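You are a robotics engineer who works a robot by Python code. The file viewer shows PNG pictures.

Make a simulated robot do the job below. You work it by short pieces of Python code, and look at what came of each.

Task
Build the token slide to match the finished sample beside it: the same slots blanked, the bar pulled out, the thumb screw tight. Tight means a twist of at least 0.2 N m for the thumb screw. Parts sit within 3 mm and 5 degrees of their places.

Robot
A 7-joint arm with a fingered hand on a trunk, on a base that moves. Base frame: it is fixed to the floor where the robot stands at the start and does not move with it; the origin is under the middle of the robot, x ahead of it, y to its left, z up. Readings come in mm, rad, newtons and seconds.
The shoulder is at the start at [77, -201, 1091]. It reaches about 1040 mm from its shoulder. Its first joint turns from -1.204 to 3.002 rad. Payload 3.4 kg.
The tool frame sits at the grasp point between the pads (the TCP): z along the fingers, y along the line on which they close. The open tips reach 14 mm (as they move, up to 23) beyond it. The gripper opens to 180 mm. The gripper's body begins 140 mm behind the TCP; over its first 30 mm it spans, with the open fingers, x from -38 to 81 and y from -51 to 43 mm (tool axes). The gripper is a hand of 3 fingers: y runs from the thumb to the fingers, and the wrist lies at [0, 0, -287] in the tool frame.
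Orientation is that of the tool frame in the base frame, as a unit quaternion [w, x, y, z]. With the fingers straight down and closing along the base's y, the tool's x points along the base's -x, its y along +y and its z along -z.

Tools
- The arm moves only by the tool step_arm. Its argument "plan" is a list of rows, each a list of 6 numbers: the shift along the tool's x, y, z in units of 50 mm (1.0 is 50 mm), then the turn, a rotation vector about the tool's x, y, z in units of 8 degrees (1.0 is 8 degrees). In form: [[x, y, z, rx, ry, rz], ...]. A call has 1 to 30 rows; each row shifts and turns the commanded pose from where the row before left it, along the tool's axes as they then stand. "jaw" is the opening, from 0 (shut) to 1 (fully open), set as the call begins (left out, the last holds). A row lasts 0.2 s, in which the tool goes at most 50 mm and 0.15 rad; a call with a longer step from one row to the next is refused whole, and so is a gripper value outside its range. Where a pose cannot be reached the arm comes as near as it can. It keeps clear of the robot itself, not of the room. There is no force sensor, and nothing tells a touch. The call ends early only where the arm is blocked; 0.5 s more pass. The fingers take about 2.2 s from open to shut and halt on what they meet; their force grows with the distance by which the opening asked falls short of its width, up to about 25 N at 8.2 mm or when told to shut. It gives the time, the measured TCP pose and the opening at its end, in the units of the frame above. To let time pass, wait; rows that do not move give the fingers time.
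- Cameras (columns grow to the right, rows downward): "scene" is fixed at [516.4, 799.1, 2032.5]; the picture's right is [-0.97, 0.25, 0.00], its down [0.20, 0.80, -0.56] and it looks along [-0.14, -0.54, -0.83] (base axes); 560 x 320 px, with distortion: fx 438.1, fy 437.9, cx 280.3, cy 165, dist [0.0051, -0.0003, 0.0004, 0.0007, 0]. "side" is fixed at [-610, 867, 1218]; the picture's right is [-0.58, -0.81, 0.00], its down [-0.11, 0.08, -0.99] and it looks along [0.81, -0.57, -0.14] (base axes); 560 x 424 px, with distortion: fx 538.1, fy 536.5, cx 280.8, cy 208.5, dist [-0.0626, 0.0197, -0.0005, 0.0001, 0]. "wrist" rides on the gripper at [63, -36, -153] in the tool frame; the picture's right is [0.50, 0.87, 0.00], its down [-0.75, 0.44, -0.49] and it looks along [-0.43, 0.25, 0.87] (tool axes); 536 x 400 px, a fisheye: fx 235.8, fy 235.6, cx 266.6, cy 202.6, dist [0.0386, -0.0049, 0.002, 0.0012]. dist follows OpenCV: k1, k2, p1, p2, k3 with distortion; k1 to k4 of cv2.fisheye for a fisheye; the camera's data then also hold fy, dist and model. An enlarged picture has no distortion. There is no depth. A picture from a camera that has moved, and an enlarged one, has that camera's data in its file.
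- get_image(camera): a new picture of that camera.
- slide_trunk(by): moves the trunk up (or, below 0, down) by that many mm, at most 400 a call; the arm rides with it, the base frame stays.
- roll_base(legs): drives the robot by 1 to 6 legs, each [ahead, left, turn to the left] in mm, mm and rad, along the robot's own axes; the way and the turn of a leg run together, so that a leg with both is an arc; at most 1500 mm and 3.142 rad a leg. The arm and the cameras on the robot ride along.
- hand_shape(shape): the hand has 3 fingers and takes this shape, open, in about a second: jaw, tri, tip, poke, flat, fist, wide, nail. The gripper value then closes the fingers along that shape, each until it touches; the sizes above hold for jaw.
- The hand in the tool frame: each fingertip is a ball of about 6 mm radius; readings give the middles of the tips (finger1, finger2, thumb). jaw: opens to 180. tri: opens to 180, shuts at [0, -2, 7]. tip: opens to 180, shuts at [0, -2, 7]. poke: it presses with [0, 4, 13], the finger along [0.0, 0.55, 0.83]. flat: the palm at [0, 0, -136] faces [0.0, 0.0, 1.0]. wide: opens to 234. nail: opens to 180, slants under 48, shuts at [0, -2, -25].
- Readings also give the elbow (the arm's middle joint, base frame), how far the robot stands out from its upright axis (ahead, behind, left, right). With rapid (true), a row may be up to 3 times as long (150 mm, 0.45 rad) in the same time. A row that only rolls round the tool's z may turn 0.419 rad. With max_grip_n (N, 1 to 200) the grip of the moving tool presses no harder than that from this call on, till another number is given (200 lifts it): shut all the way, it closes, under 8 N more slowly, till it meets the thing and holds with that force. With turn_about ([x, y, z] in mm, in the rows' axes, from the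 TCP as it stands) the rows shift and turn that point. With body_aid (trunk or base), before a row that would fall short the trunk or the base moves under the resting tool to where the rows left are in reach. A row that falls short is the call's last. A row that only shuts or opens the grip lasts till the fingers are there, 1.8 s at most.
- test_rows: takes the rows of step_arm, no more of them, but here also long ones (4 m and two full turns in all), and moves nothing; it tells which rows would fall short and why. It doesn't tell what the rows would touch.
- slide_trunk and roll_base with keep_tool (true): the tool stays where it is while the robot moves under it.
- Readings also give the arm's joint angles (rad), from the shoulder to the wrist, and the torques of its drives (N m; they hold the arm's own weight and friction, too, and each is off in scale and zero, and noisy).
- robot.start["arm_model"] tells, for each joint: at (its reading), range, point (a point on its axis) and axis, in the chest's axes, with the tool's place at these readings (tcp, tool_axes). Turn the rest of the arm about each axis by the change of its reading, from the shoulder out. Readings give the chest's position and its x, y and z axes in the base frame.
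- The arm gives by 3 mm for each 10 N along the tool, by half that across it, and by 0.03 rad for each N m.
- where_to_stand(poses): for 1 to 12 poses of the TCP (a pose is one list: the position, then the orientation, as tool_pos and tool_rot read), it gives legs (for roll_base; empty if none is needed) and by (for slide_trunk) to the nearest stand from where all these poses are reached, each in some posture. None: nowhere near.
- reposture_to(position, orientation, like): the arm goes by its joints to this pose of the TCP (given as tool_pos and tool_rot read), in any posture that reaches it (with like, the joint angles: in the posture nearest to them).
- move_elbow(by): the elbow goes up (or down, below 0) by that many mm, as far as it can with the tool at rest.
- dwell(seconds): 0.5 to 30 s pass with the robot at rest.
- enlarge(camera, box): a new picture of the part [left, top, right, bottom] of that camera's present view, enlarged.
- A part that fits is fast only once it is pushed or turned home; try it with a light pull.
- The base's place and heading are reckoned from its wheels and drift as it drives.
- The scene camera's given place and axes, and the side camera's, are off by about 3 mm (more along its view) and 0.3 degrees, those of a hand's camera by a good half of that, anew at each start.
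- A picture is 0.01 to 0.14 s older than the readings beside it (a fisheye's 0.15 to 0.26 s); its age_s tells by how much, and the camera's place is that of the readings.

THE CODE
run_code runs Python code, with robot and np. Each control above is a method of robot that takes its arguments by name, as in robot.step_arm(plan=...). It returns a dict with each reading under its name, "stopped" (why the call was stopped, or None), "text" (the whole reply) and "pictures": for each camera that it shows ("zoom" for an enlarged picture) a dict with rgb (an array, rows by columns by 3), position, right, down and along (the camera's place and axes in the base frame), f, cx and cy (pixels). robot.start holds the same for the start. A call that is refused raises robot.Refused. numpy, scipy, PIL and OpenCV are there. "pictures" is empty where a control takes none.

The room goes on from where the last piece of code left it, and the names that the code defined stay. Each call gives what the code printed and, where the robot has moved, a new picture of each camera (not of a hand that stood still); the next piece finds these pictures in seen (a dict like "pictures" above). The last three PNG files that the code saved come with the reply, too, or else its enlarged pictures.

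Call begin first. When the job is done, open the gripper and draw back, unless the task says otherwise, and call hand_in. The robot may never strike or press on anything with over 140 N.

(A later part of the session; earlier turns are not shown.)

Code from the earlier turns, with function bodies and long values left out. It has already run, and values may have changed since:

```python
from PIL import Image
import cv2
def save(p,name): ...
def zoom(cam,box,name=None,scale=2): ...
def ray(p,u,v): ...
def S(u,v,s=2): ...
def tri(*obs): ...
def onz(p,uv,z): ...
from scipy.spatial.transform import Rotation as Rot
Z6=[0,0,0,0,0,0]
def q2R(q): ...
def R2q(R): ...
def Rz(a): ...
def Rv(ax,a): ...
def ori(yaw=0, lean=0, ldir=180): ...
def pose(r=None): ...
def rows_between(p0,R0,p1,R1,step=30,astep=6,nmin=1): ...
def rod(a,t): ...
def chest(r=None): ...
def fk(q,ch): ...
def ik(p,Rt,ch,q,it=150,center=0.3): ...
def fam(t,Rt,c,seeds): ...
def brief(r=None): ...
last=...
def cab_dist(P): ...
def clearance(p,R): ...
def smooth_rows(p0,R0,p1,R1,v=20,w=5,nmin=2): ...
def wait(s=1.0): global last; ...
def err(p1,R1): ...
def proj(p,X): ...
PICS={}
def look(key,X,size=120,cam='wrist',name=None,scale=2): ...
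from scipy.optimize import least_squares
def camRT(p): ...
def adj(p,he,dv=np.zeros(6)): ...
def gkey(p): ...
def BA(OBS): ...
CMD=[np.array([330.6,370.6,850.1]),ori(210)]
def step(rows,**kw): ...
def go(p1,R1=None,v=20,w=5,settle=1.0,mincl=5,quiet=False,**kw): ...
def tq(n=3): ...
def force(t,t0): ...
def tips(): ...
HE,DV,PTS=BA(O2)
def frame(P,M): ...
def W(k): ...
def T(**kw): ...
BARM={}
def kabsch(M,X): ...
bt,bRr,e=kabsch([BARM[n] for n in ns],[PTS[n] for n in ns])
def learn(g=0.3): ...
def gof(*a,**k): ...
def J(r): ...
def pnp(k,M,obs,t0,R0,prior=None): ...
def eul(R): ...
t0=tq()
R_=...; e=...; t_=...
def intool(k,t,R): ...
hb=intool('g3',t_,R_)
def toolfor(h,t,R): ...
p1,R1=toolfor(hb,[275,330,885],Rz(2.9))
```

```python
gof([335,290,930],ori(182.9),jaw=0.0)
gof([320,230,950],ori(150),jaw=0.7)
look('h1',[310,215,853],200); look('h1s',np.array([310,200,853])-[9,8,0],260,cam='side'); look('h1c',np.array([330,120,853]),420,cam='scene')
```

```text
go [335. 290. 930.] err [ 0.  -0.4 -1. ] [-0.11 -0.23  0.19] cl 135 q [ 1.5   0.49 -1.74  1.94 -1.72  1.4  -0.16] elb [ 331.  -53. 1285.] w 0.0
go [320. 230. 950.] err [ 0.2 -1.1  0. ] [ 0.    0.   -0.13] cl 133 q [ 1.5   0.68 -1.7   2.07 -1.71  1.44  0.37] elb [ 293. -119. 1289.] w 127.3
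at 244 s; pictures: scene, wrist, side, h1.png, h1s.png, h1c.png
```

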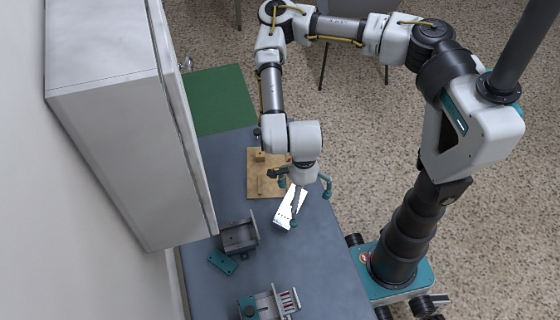

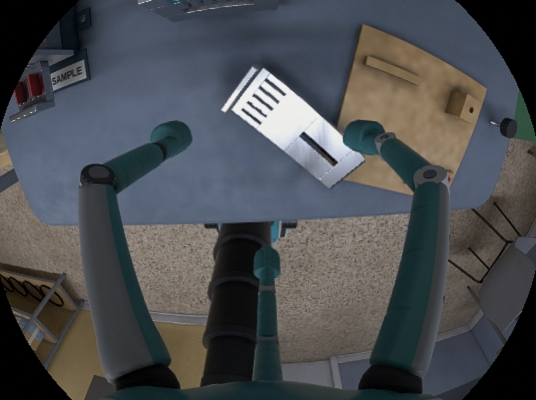

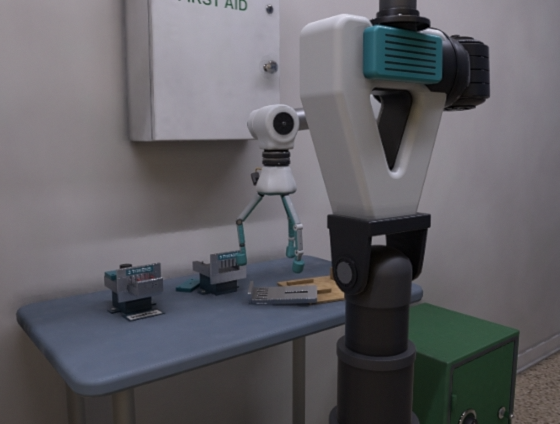

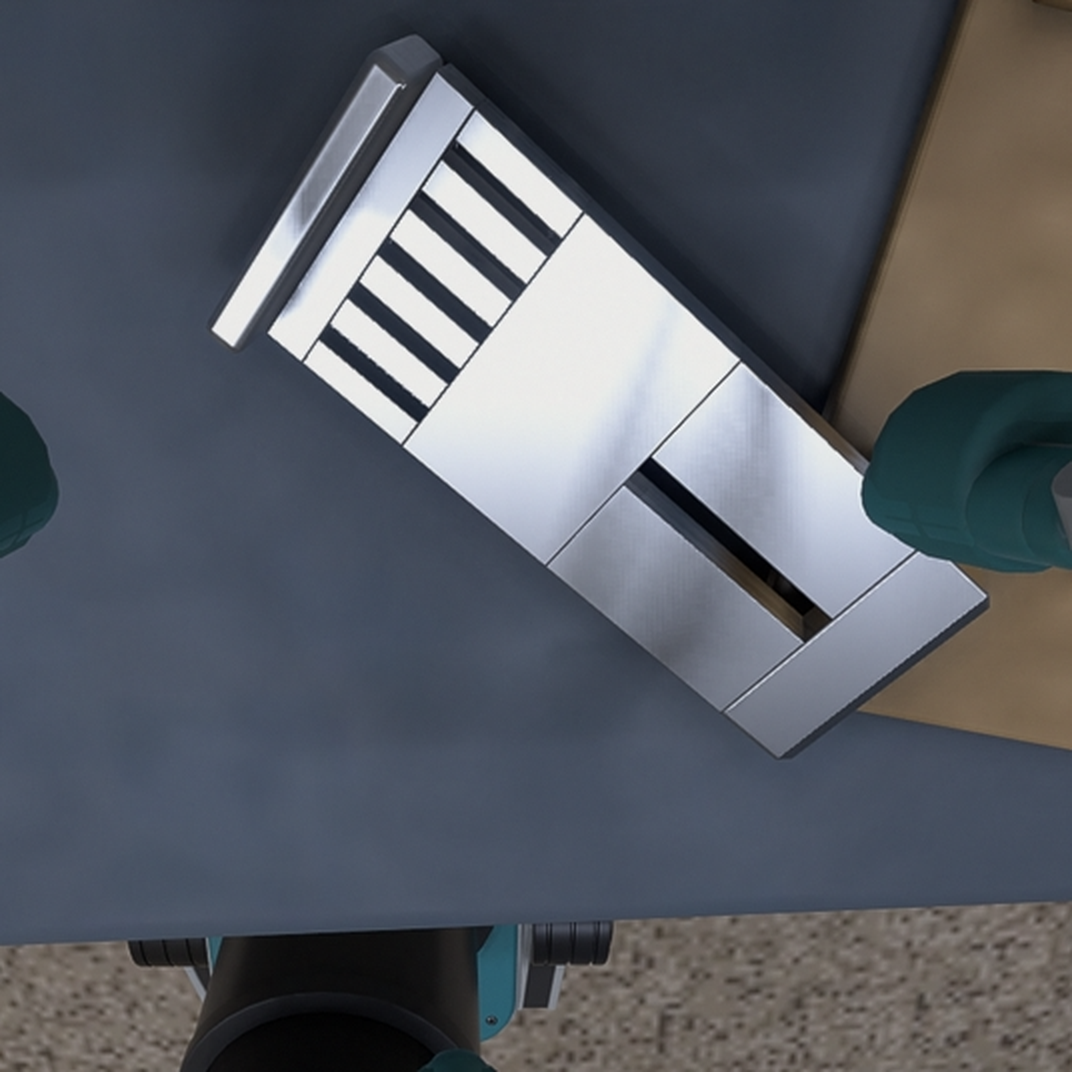

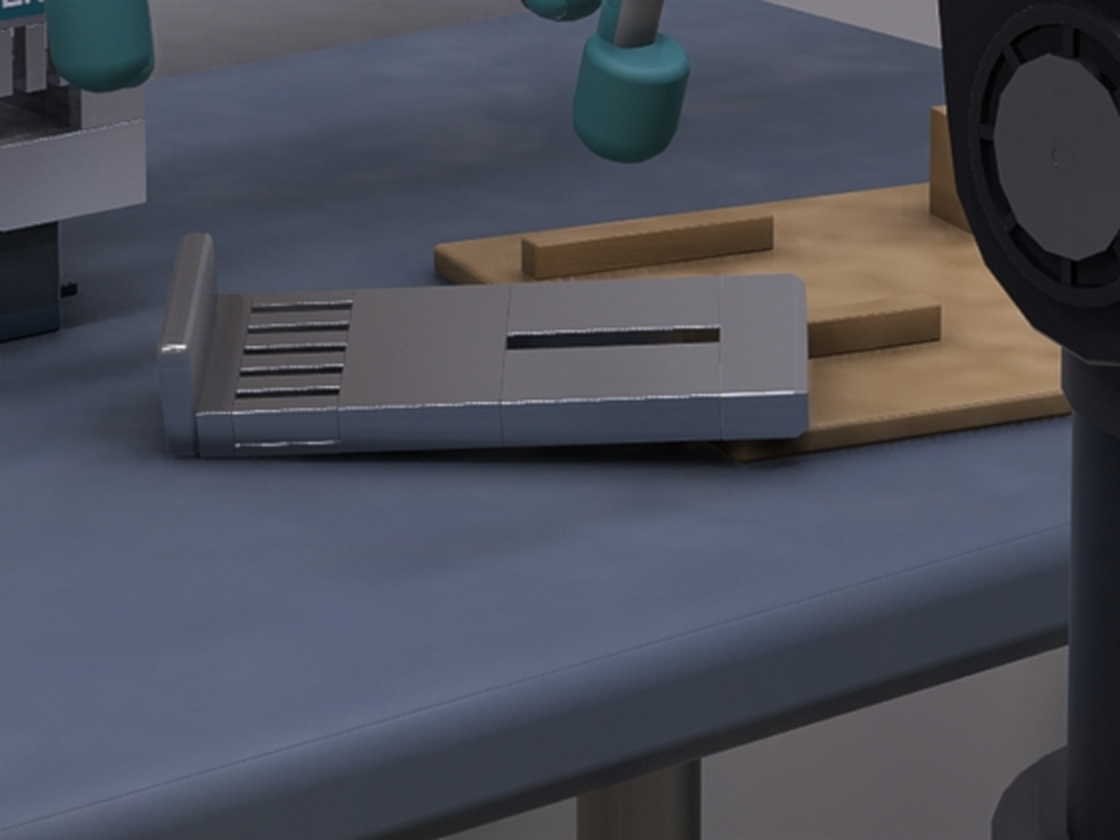

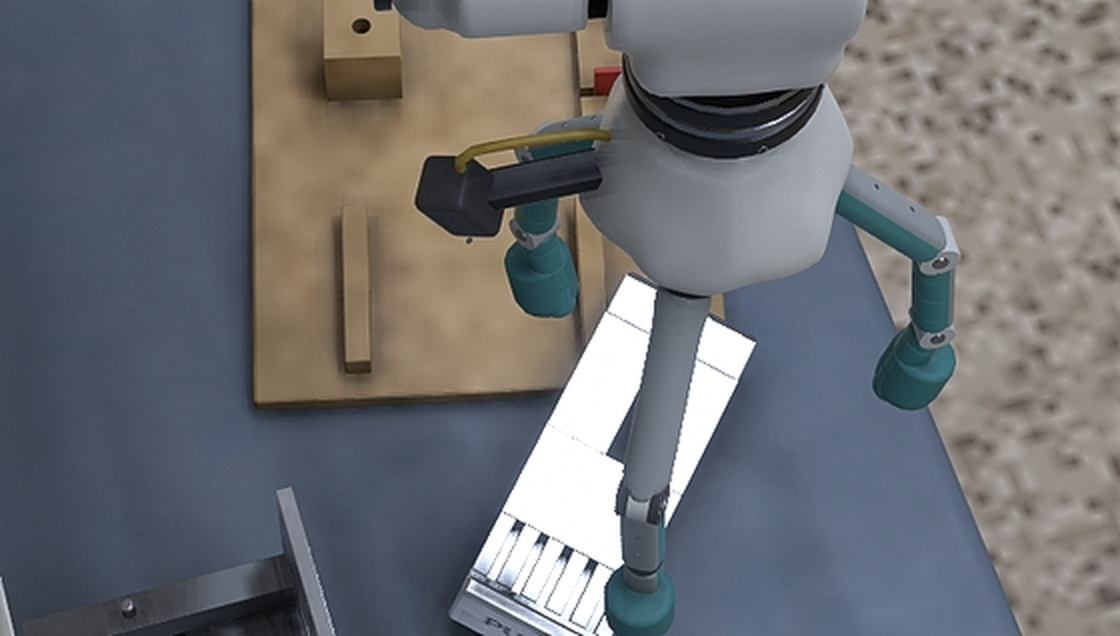

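```python
def pnpm(obsd,M,t0,R0,prior=None):
    L=[(W(k),np.array([M[n] for n in o]),np.array([S(*o[n]) for n in o]),0.6 if PICS[k]['cam']=='wrist' else 2.0) for k,o in obsd.items()]
    def res(x):
        Rr=Rot.from_rotvec(x[3:]).as_matrix()@R0
        e=np.concatenate([(proj(q,t0+x[:3]+P@Rr.T)-U).ravel()/s for q,P,U,s in L])
        return e if prior is None else np.r_[e,x/np.array(prior)]
    s=least_squares(res,np.zeros(6),x_scale=[1,1,1,.01,.01,.01]); x=s.x
    return t0+x[:3],Rot.from_rotvec(x[3:]).as_matrix()@R0,np.sqrt((s.fun**2).mean())
oh=dict(l4A=(474,108),l4B=(303,362),l3A=(584,212),l3B=(403,445),l2A=(742,362),l2B=(549,567),l1B=(722,713),l0A=(987,596),l0B=(779,758),sfA=(653,457),sfB=(625,484),srA=(833,619),srB=(805,642))
t_,R_,e=pnp('h1',BARM,oh,np.array([370,250,855.]),Rz(-128)); print(t_,eul(R_),e)
bt,bRr,e=pnpm({'h1':oh,'h1s':dict(l3B=(339,408),l2B=(502,403),l1B=(720,395),l2A=(511,286),l1A=(724,277),l4B=(233,412))},BARM,t_,R_); print(bt,eul(bRr),e)
for n,P in dict(hB=(-3,-28.5,-12),hA=(-3,28.5,-12),thumb=(-11.2,0,-7),thumb_o=(-21,0,-7),fB=(45,-32.6,-7),fB_o=(50,-41,-7),fA=(45,32.6,-7),fA_o=(50,41,-7),rearB=(141,-27.6,-12),rearA=(141,27.6,-12)).items(): print(n,(bt+bRr@P).round(1))
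```

```text
[384.15  250.136 859.176] [-128.86   -3.09   13.69] 0.44472048261864644
[384.074 250.071 858.421] [-128.87   -3.3    13.52] 0.7004018839048276
hB [365.9 267.2 839.9]
hA [409.5 233.  853.3]
thumb [392.1 257.4 851. ]
thumb_o [398.3 265.1 850.4]
fB [332.  233.3 846.6]
fB_o [322.4 234.5 844.9]
fA [381.9 194.2 861.8]
fA_o [385.2 185.3 864.1]
rearB [276.4 154.7 848.5]
rearA [318.6 121.6 861.3]
at 244 s; pictures: none, as the robot has not moved
```

```python
HG=np.array([[0,1,0],[1,0,0],[0,0,-1.]])
Rg=bRr@HG; pg=bt+bRr@[26.4,0,0.5]
gof(pg-Rg[:,2]*70,Rg,jaw=J(45),max_grip_n=200)
gof(pg-Rg[:,2]*35,Rg,v=10)
look('h2',bt+bRr@[60,0,0],190)
```

```text
go [357.2 243.  928.4] err [-0.8 -1.1  0.1] [ 0.1  -0.1   0.01] cl 131 q [ 1.53  0.46 -1.78  1.98 -1.86  1.57  0.66] elb [ 334.  -45. 1295.] w 77.5
go [362.3 236.3 894.4] err [ 0.1  0.2 -1.1] [ 0.1  -0.1   0.01] cl 133 q [ 1.48  0.47 -1.82  1.95 -1.93  1.52  0.64] elb [ 332.  -46. 1273.] w 77.5
at 249 s; pictures: scene, wrist, side, h2.png
```

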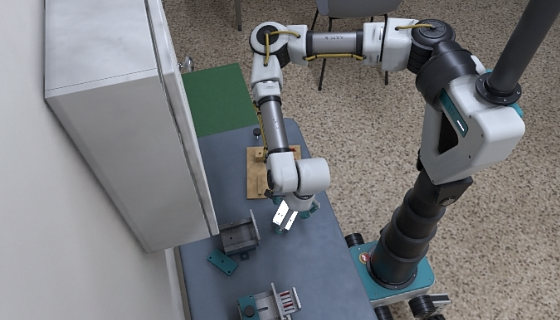

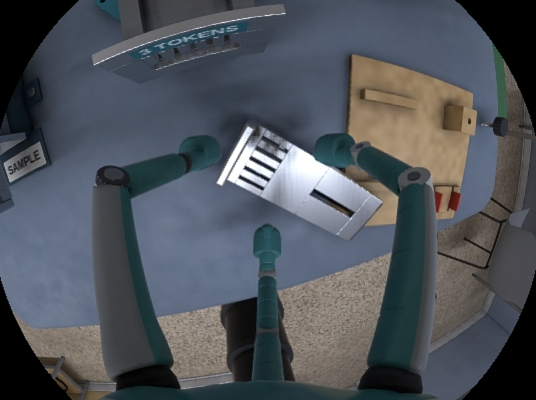

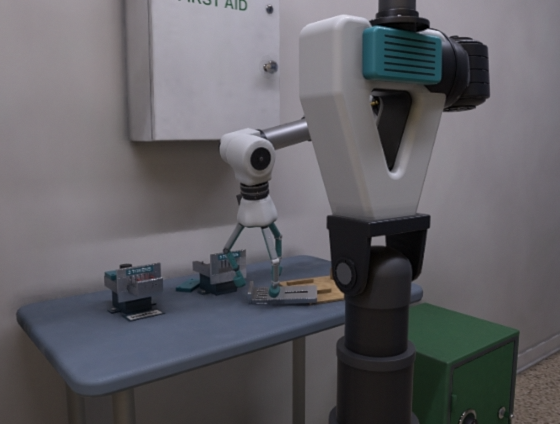

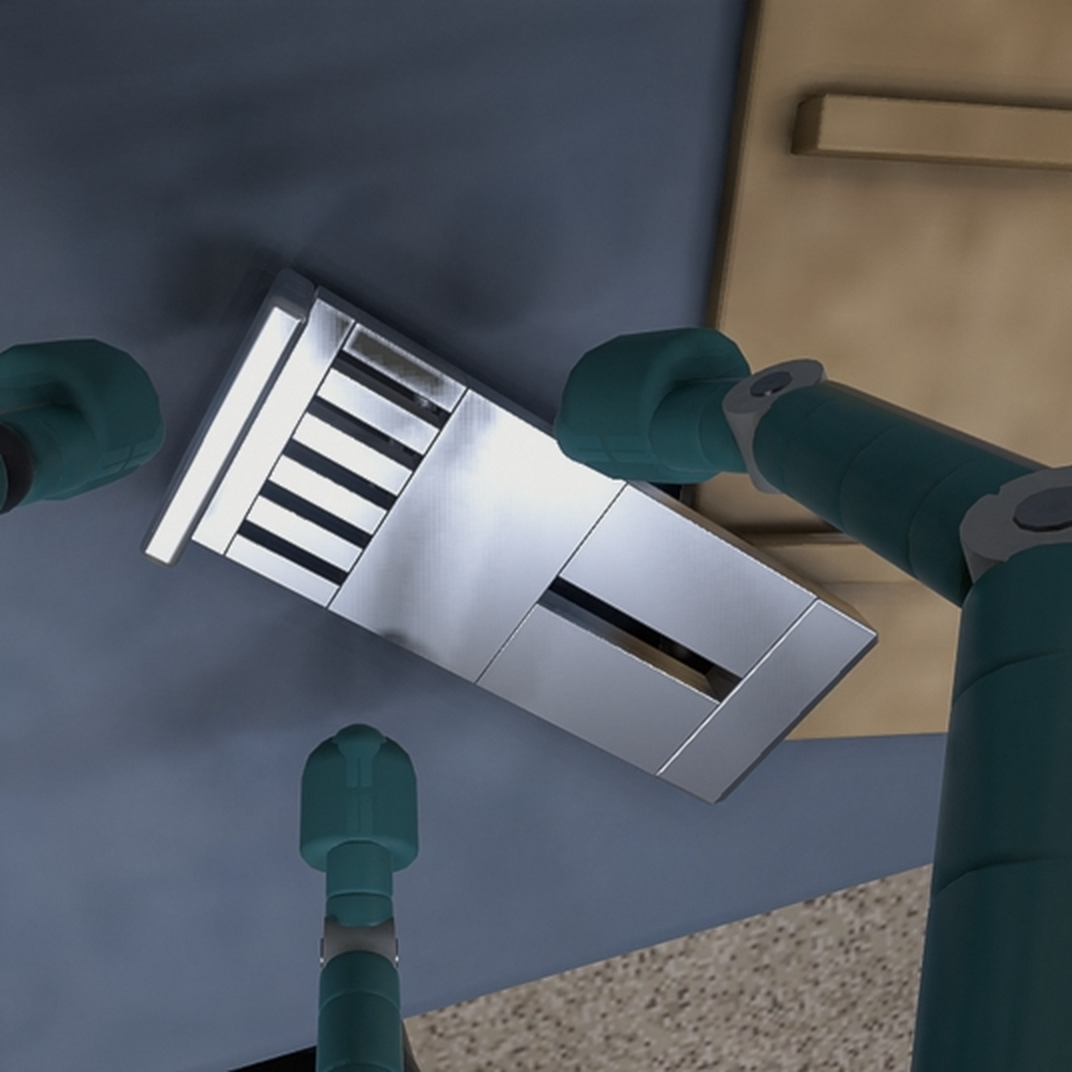

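```python
oh=dict(l4A=(355,322),l4B=(225,556),l3A=(468,390),l3B=(328,609),l2A=(628,483),l2B=(477,683),l1A=(817,599),l1B=(658,776),l0A=(876,635),l0B=(713,802),sfA=(558,577),sfB=(537,604),srA=(742,677),srB=(721,703))
t_,R_,e=pnp('h2',BARM,oh,bt,bRr); print(t_,eul(R_),e); print(intool('h2',t_,R_)[0])
bt=(bt+t_)/2; pg=bt+bRr@[26.4,0,0.5]
gof(pg-Rg[:,2]*14,Rg,v=8); t0=tq()
for d in (7,3,1,0):
    go(pg-Rg[:,2]*d,Rg,v=4,settle=0.5); F=force(tq(),t0); print(F,*tips())
    if np.linalg.norm(F)>3: break
look('h3',bt+bRr@[60,0,0],190); look('h3s',bt+bRr@[55,0,0]-[9,8,0],200,cam='side')
```

```text
[385.228 249.276 859.262] [-128.74   -3.37   13.8 ] 0.5742920174445528
[  1.848 -26.11   34.027]
go [366.  231.9 874.4] err [ 1.5 -0.4 -1.5] [ 0.1  -0.1   0.01] cl 152 q [ 1.45  0.48 -1.84  1.92 -1.96  1.49  0.62] elb [ 328.  -52. 1264.] w 77.5
go [367.  230.6 867.6] err [ 0.1  1.6 -0.1] [ 0.1  -0.1   0.01] cl 156 q [ 1.44  0.47 -1.84  1.91 -1.97  1.48  0.62] elb [ 327.  -50. 1262.] w 77.5
[-0.025  0.024 -0.125] r [45.  45.7 45.2] z [7.1 7.1 7.3]
go [367.6 229.8 863.8] err [ 0.5 -0.1  0.7] [ 0.1  -0.1   0.01] cl 157 q [ 1.44  0.48 -1.84  1.91 -1.98  1.48  0.62] elb [ 327.  -49. 1258.] w 77.5
[ 0.042 -0.051 -0.003] r [45.  45.7 45.2] z [7.1 7.1 7.3]
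go [367.9 229.4 861.8] err [-0.6 -1.2  1. ] [ 0.21 -0.14  0.03] cl 157 q [ 1.44  0.48 -1.84  1.91 -1.98  1.48  0.62] elb [ 325.  -53. 1257.] w 77.5
[0.011 0.039 0.313] r [45.  45.7 45.2] z [7.1 7.1 7.3]
go [368.  229.2 860.8] err [ 0.1 -0.7  1.7] [ 0.25 -0.02  0.06] cl 157 q [ 1.44  0.48 -1.84  1.91 -1.98  1.48  0.61] elb [ 325.  -53. 1257.] w 78.1
[-1.188  0.274  2.761] r [45.  44.5 45.2] z [7.1 7.9 7.3]
at 264 s; pictures: scene, wrist, side, h3.png, h3s.png
```

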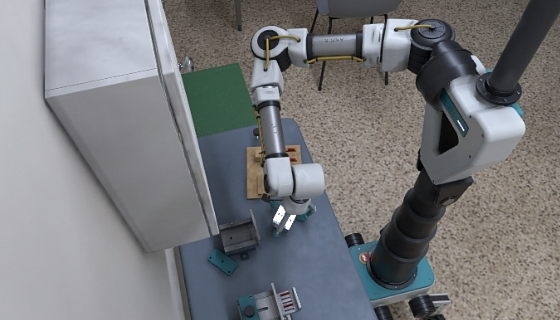

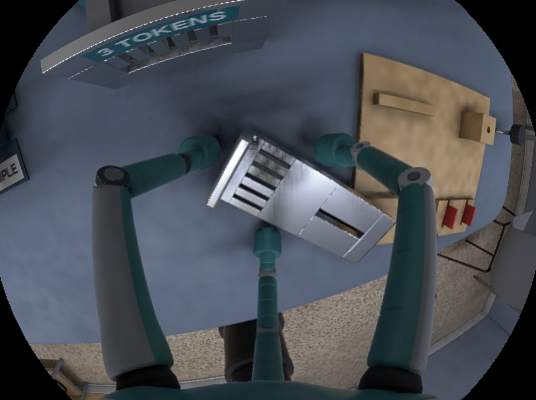

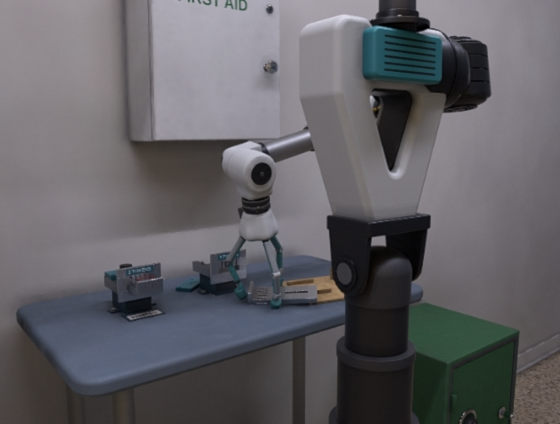

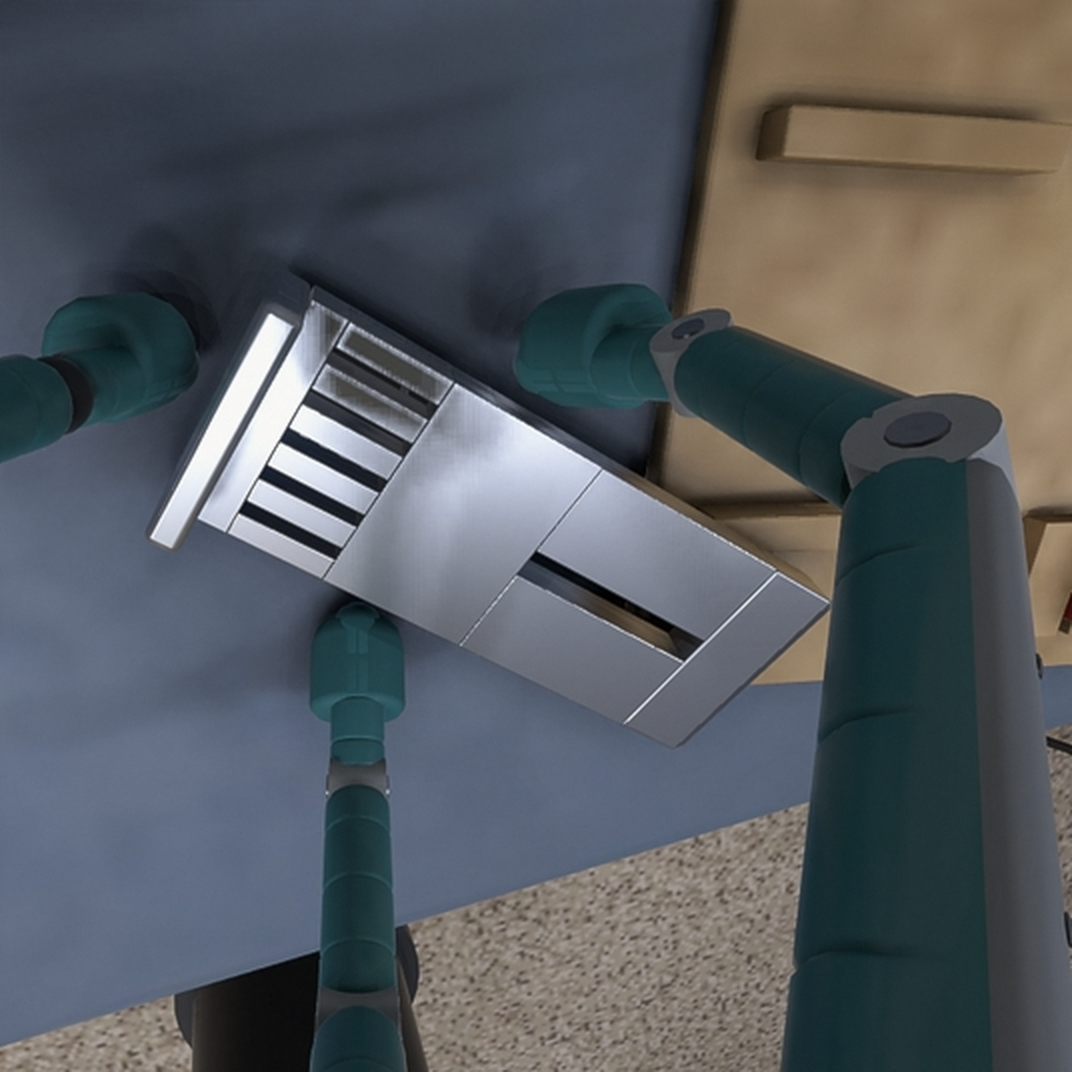

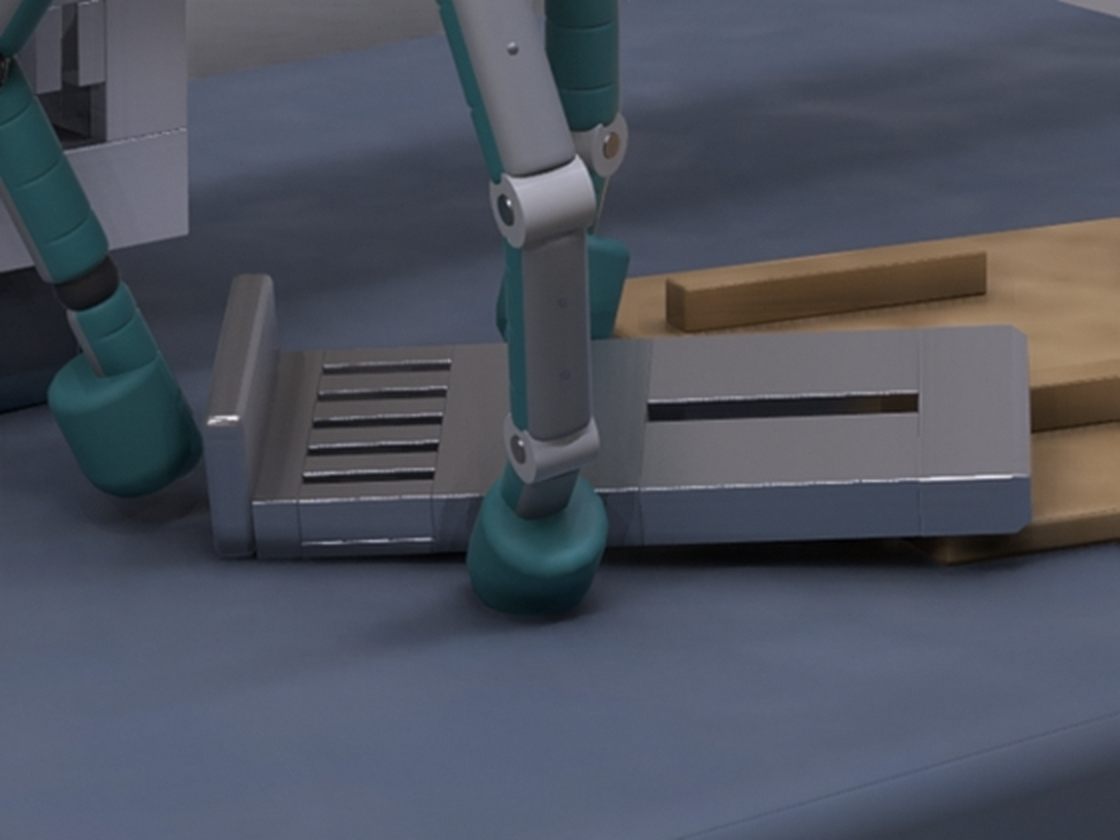

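```python
oh=dict(l4A=(348,321),l4B=(227,533),l3A=(455,383),l3B=(323,578),l2A=(602,470),l2B=(463,645),l1A=(778,571),l1B=(625,724),l0A=(829,602),l0B=(675,746),sfA=(535,550),sfB=(516,574),srA=(704,641),srB=(683,662))
t_,R_,e=pnp('h3',BARM,oh,bt,bRr); print(t_,eul(R_),e); h=intool('h3',t_,R_); print(h[0],eul(h[1]))
step([Z6],jaw=J(40)); wait(0.5); print(last['gripper_width'],last['fingertips'],force(tq(),t0))
go(CMD[0]+Rg[:,2]*1.0,v=4,settle=0.5); print(force(tq(),t0))
for rr in (37.5,35.5,33.5):
    step([Z6],jaw=J(rr)); wait(1); print(rr,last['gripper_width'],last['fingertips'],force(tq(),t0))
look('h4',bt+bRr@[60,0,0],190); look('h4s',bt+bRr@[55,0,0]-[9,8,0],200,cam='side')
```

```text
[384.29  250.277 858.093] [-128.8    -3.47   13.7 ] 0.6269509669887003
[ -0.301 -26.435   4.576] [  89.89    0.22 -179.62]
69.1 [[36.0, 20.2, 6.9], [-35.9, 21.9, 7.4], [0.4, -39.8, 7.6]] [-0.417 -0.191  1.041]
go [368.2 229.1 859.9] err [-1.3 -0.5  1.7] [0.29 0.09 0.05] cl 158 q [ 1.44  0.48 -1.84  1.9  -1.98  1.48  0.61] elb [ 324.  -54. 1256.] w 68.0
[-1.021  0.776  4.333]
37.5 64.1 [[32.4, 19.6, 7.8], [-32.5, 19.4, 6.6], [0.2, -38.1, 6.7]] [0.555 0.524 2.924]
35.5 60.3 [[33.3, 18.5, 7.8], [-32.3, 17.9, 6.7], [0.4, -35.2, 6.5]] [-0.178  0.297  2.055]
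33.5 57.0 [[33.7, 16.6, 6.9], [-31.1, 14.9, 6.5], [-0.7, -31.1, 6.3]] [-0.283  0.41   0.88 ]
at 280 s; pictures: scene, wrist, side, h4.png, h4s.png
```

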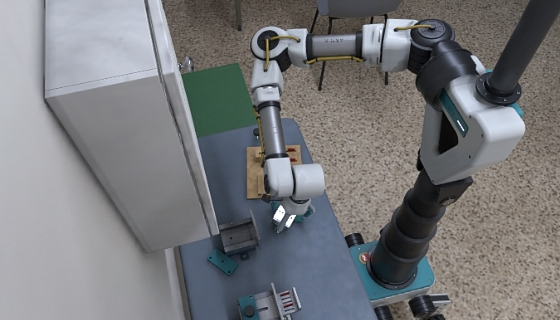

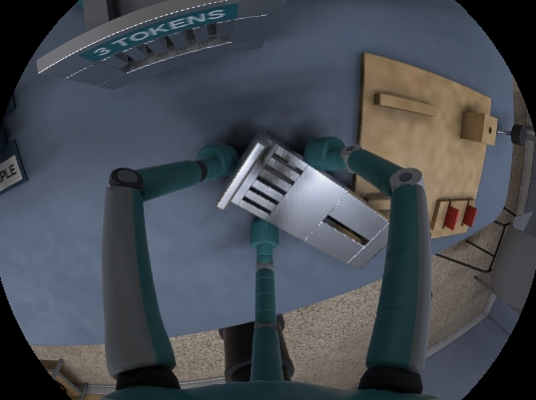

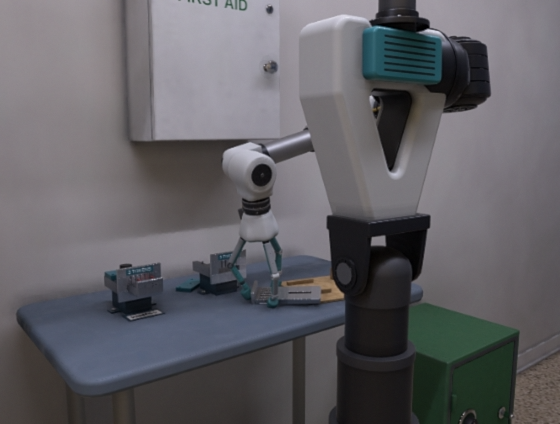

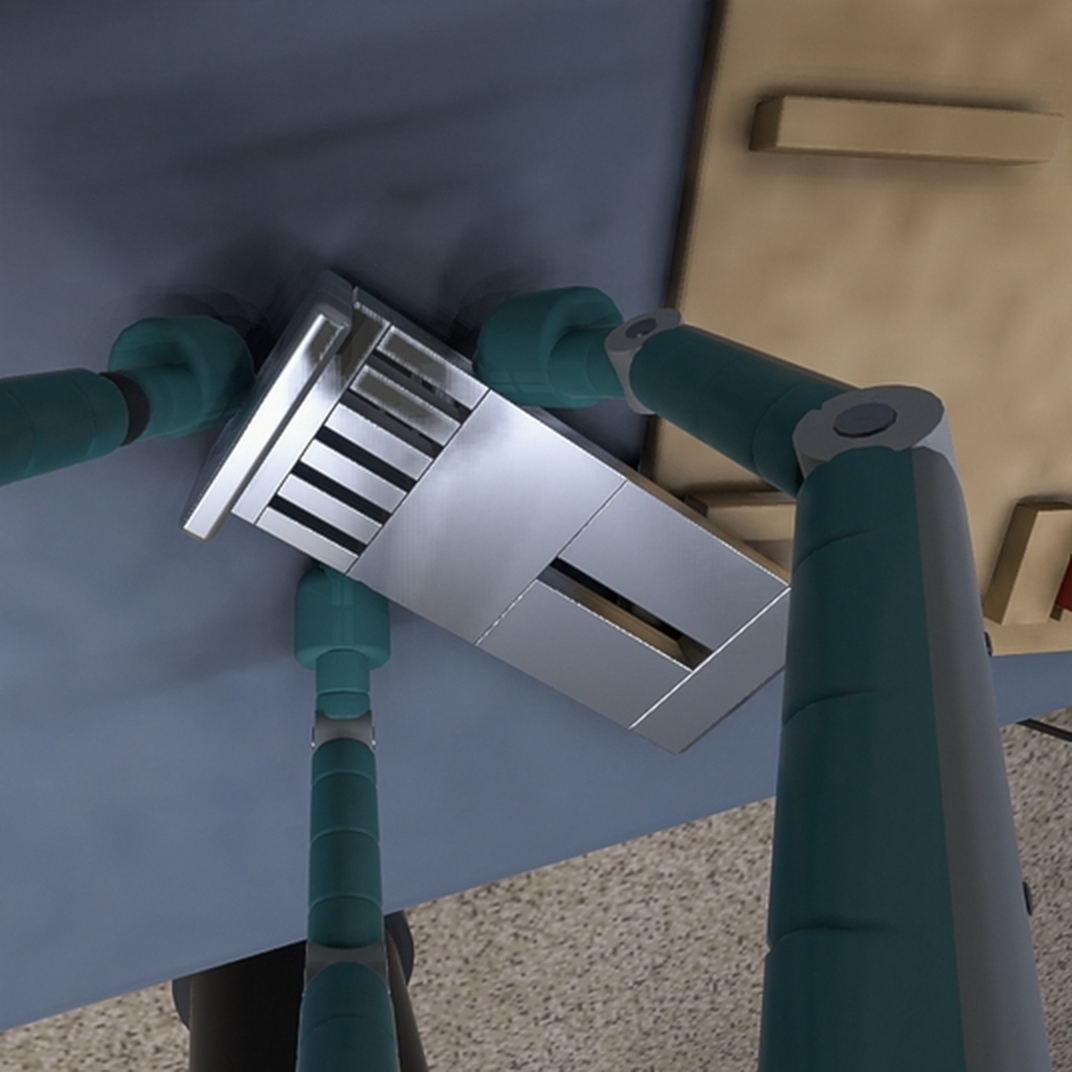

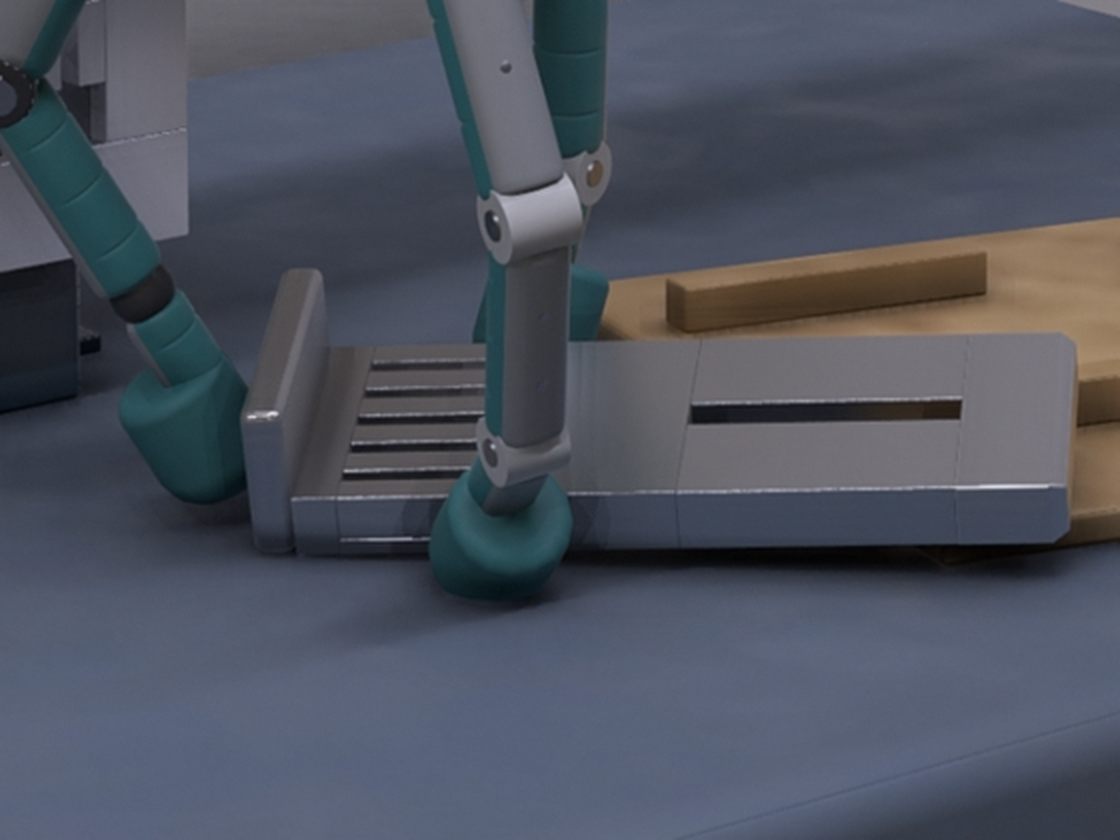

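```python
L=[];seenp=set()
for k,p in PICS.items():
    if p['cam']=='wrist' and tuple(p['position']) not in seenp:
        seenp.add(tuple(p['position'])); t,M=camRT(p); tp,tR=p['tool']; L.append((tR.T@(t-tp),tR.T@M)); print(k,L[-1][0].round(1),eul(L[-1][1]))
MT=np.mean([l[0] for l in L],0); MR=Rot.from_matrix([l[1] for l in L]).mean().as_matrix(); print(MT,np.std([l[0] for l in L],0),MR.T)
def WT(k):  # camera in tool frame
    q=dict(PICS[k]); q.update(position=MT,right=MR[:,0],down=MR[:,1],along=MR[:,2]); return adj(q,HE)
def pnpt(k,M,obs,t0,R0,prior=None):
    q=WT(k); ns=list(obs); P=np.array([M[n] for n in ns]); U=np.array([S(*obs[n]) for n in ns])
    def res(x):
        e=(proj(q,t0+x[:3]+P@(Rot.from_rotvec(x[3:]).as_matrix()@R0).T)-U).ravel()/0.6
        return e if prior is None else np.r_[e,x/np.array(prior)]
    s=least_squares(res,np.zeros(6),x_scale=[1,1,1,.01,.01,.01]); x=s.x
    return t0+x[:3],Rot.from_rotvec(x[3:]).as_matrix()@R0,np.sqrt((s.fun[:2*len(ns)]**2).mean())*0.6
a=pnpt('h3',BARM,oh,np.array([0,-26,2.]),HG); print('h3',a[0],eul(a[1]),a[2])
oh4=dict(l4A=(390,321),l4B=(255,525),l3A=(489,389),l3B=(346,575),l2A=(626,480),l2B=(476,645),l1A=(788,588),l1B=(629,729),l0B=(678,753),sfA=(557,557),sfB=(535,580),srA=(714,650),srB=(693,671))
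a=pnpt('h4',BARM,oh4,np.array([0,-26,2.]),HG); print('h4',a[0],eul(a[1]),a[2])
for f in last['fingertips']: print(a[1].T@(np.array(f)-a[0]), proj(WT('h4'),f)*2)
```

```text
bar1 [  62.2  -36.6 -153.3] [ 60.03   0.04 -29.42]
bar2 [  62.7  -37.2 -151.5] [ 60.08   0.09 -29.57]
bar3 [  61.5  -37.  -153.6] [ 60.14  -0.03 -29.56]
sampA [  62.3  -35.6 -151.2] [ 60.18   0.1  -29.63]
sampB [  63.7  -37.  -152.2] [ 59.88  -0.01 -29.44]
blA [  63.5  -36.5 -152.6] [ 59.8   -0.03 -29.52]
blB [  63.3  -36.8 -152.1] [ 60.    -0.13 -29.62]
g1 [  62.5  -38.2 -151.9] [ 60.    -0.08 -29.46]
g2 [  62.7  -37.2 -153.2] [ 60.09  -0.04 -29.71]
g3 [  63.2  -34.5 -152. ] [ 60.03  -0.13 -29.39]
g4 [  64.2  -37.1 -152.6] [ 60.    -0.05 -29.58]
h1 [  61.8  -36.  -152.3] [ 59.92   0.01 -29.4 ]
h2 [  63.4  -35.4 -154. ] [ 59.98  -0.06 -29.44]
h3 [  63.3  -35.5 -151.4] [ 60.01  -0.1  -29.54]
h4 [  65.1  -36.4 -152.5] [ 59.91   0.1  -29.49]
[  63.032  -36.472 -152.432] [0.9   0.895 0.799] [[ 0.5    0.866  0.   ]
 [-0.754  0.435 -0.493]
 [-0.427  0.246  0.87 ]]
h3 [ -0.427 -27.197   3.648] [  89.89    0.27 -179.56] 0.6269509669889207
h4 [  2.431 -19.243   2.234] [  92.69    0.86 -179.99] 0.6150210953691194
[35.911 31.989 -5.11 ] [[503.409 367.262]]
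[ 35.609 -31.895  -4.795] [[340.244 577.708]]
[-11.757  -3.684  -3.89 ] [[224.406 386.632]]
at 280 s; pictures: none, as the robot has not moved
```

```python
from scipy import ndimage as ndi
def zoom(cam,box,name=None,scale=2):
    r=robot.enlarge(camera=cam,box=box); z=r['pictures']['zoom']
    if name:
        im=Image.fromarray(z['rgb']); im=im.resize((int(im.width*scale),int(im.height*scale)),Image.LANCZOS); im.save(name)
    return z
def lookt(key,X,size=120,name=None):
    q=dict(robot.start['pictures']['wrist']); q.update(position=MT,right=MR[:,0],down=MR[:,1],along=MR[:,2])
    u,v=proj(q,X)[0]; h=max(size/np.linalg.norm(np.array(X)-MT)*q['f']/2,536/12); u=np.clip(u,h,536-h); v=np.clip(v,h,400-h)
    z=zoom('wrist',[int(u-h),int(v-h),int(u+h),int(v+h)],name or key+'.png'); z['tool']=pose(); z['cam']='wrist'; PICS[key]=z; return z
def edgefit(q,segs,t0,R0,prior=(5,5,5,.1,.1,.1),rad=(6,3,2),name=None,verbose=False):
    rgb=q['rgb'].astype(float); g=ndi.gaussian_filter(rgb,(0.7,0.7,0))
    P=[];D=[]
    for a,b in segs:
        a=np.array(a,float);b=np.array(b,float);n=max(2,int(np.linalg.norm(b-a)/1.5))
        for s in (np.arange(n)+.5)/n: P.append(a+(b-a)*s); D.append((b-a)/np.linalg.norm(b-a))
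    P=np.array(P);D=np.array(D); x=np.zeros(6)
    def tf(x,Q): return t0+x[:3]+Q@(Rot.from_rotvec(x[3:]).as_matrix()@R0).T
    for rr in rad:
        U=proj(q,tf(x,P)); V=proj(q,tf(x,P+D*0.5))-U; V/=np.linalg.norm(V,axis=1)[:,None]; N=np.c_[-V[:,1],V[:,0]]
        ss=np.arange(-rr-1,rr+1.01,0.25)
        pr=0
        for along in (-1.5,0,1.5):
            C=U[:,None]+N[:,None]*ss[None,:,None]+V[:,None]*along
            pr=pr+np.stack([ndi.map_coordinates(g[...,c],[C[...,1],C[...,0]],order=1,mode='nearest') for c in range(3)],-1)/3
        G=np.linalg.norm(np.gradient(pr,axis=1),axis=2)*4; Gs=ndi.gaussian_filter1d(G,4,axis=1)*np.exp(-ss**2/(2*(rr*1.2)**2))
        i=Gs.argmax(1); wgt=G**2*(np.abs(ss[None]-ss[i][:,None])<=2); off=(wgt*ss).sum(1)/(wgt.sum(1)+1e-9)
        ok=(Gs.max(1)>1.5)&(U.min(1)>3)&(U[:,0]<rgb.shape[1]-3)&(U[:,1]<rgb.shape[0]-3); Tg=U+N*off[:,None]
        def res(x): return np.r_[((proj(q,tf(x,P[ok]))-Tg[ok])*N[ok]).sum(1)/0.5,x/np.array(prior)]
        s=least_squares(res,x,loss='cauchy',x_scale=[1,1,1,.01,.01,.01]); x=s.x
    e=s.fun[:-6]*0.5; t=t0+x[:3]; R=Rot.from_rotvec(x[3:]).as_matrix()@R0
    if name: overlay(q,segs,t,R,name)
    return t,R,(round(float(np.median(np.abs(e))),2),round(float((np.abs(e)<0.8).sum()/len(P)),2))
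def overlay(q,segs,t,R,name,more=()):
    im=np.array(Image.fromarray(q['rgb']).resize((q['rgb'].shape[1]*2,q['rgb'].shape[0]*2),Image.LANCZOS))
    for sg,tt,RR,col in [(segs,t,R,(255,255,0))]+list(more):
        for a,b in sg:
            U=(proj(q,tt+np.array([a,b],float)@RR.T)+.5)*2-.5
            cv2.line(im,tuple(int(round(v*16)) for v in U[0]),tuple(int(round(v*16)) for v in U[1]),col,1,cv2.LINE_AA,4)
    Image.fromarray(im).save(name)
BSEG=[((s,-27,0),(s,27,0)) for s in (9.6,34.3,72.8,123.9,141.3)]+[((50,y,0),(140,y,0)) for y in (-27.6,27.6)]+[((73.5,y,0),(123,y,0)) for y in (-3.8,3.8)]+[((11,c+d,0),(33,c+d,0)) for c in (-20,-10,0,10,20) for d in (-1.8,1.8)]
hb=edgefit(WT('h4'),BSEG,a[0],a[1],name='o1.png'); print(hb[0],eul(hb[1]),hb[2])
def chk(name='o.png'):
    global hb
    lookt('cur',[0,40,3],200,'tmp.png'); hb=edgefit(WT('cur'),BSEG,hb[0],hb[1],rad=(8,4,2),name=name); print('bar in hand',hb[0].round(1),eul(hb[1]),hb[2],'w',last['gripper_width'],'balls z',[round(float((hb[1].T@(np.array(f)-hb[0]))[2]),1) for f in last['fingertips']])
go(CMD[0]+[0,0,7],v=2); print(force(tq(),t0),last['fingertips']); chk('o2.png')
wait(5); chk('o3.png')
import os; os.remove('tmp.png')
```

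```text
[  2.6   -19.449   2.241] [  92.63    1.1  -179.66] (0.21, 0.93)
go [368.2 229.1 866.9] err [-1.6  0.5 -0.3] [-0.1  -0.04 -0.12] cl 156 q [ 1.44  0.48 -1.84  1.91 -1.97  1.49  0.62] elb [ 326.  -51. 1261.] w 57.2
[ 0.221  0.378 -1.641] [[32.1, 18.0, 7.3], [-31.8, 16.3, 7.6], [-0.6, -29.5, 6.0]]
bar in hand [  1.6 -18.3   0.4] [ 92.02  -2.82 179.63] (0.21, 0.94) w 56.3 balls z [-4.9, -5.6, -6.2]
bar in hand [  1.3 -18.8   1.3] [ 91.98  -2.29 179.58] (0.22, 0.94) w 56.9 balls z [-4.1, -4.7, -5.4]
at 290 s; pictures: scene, wrist, side, o1.png, o2.png, o3.png
```

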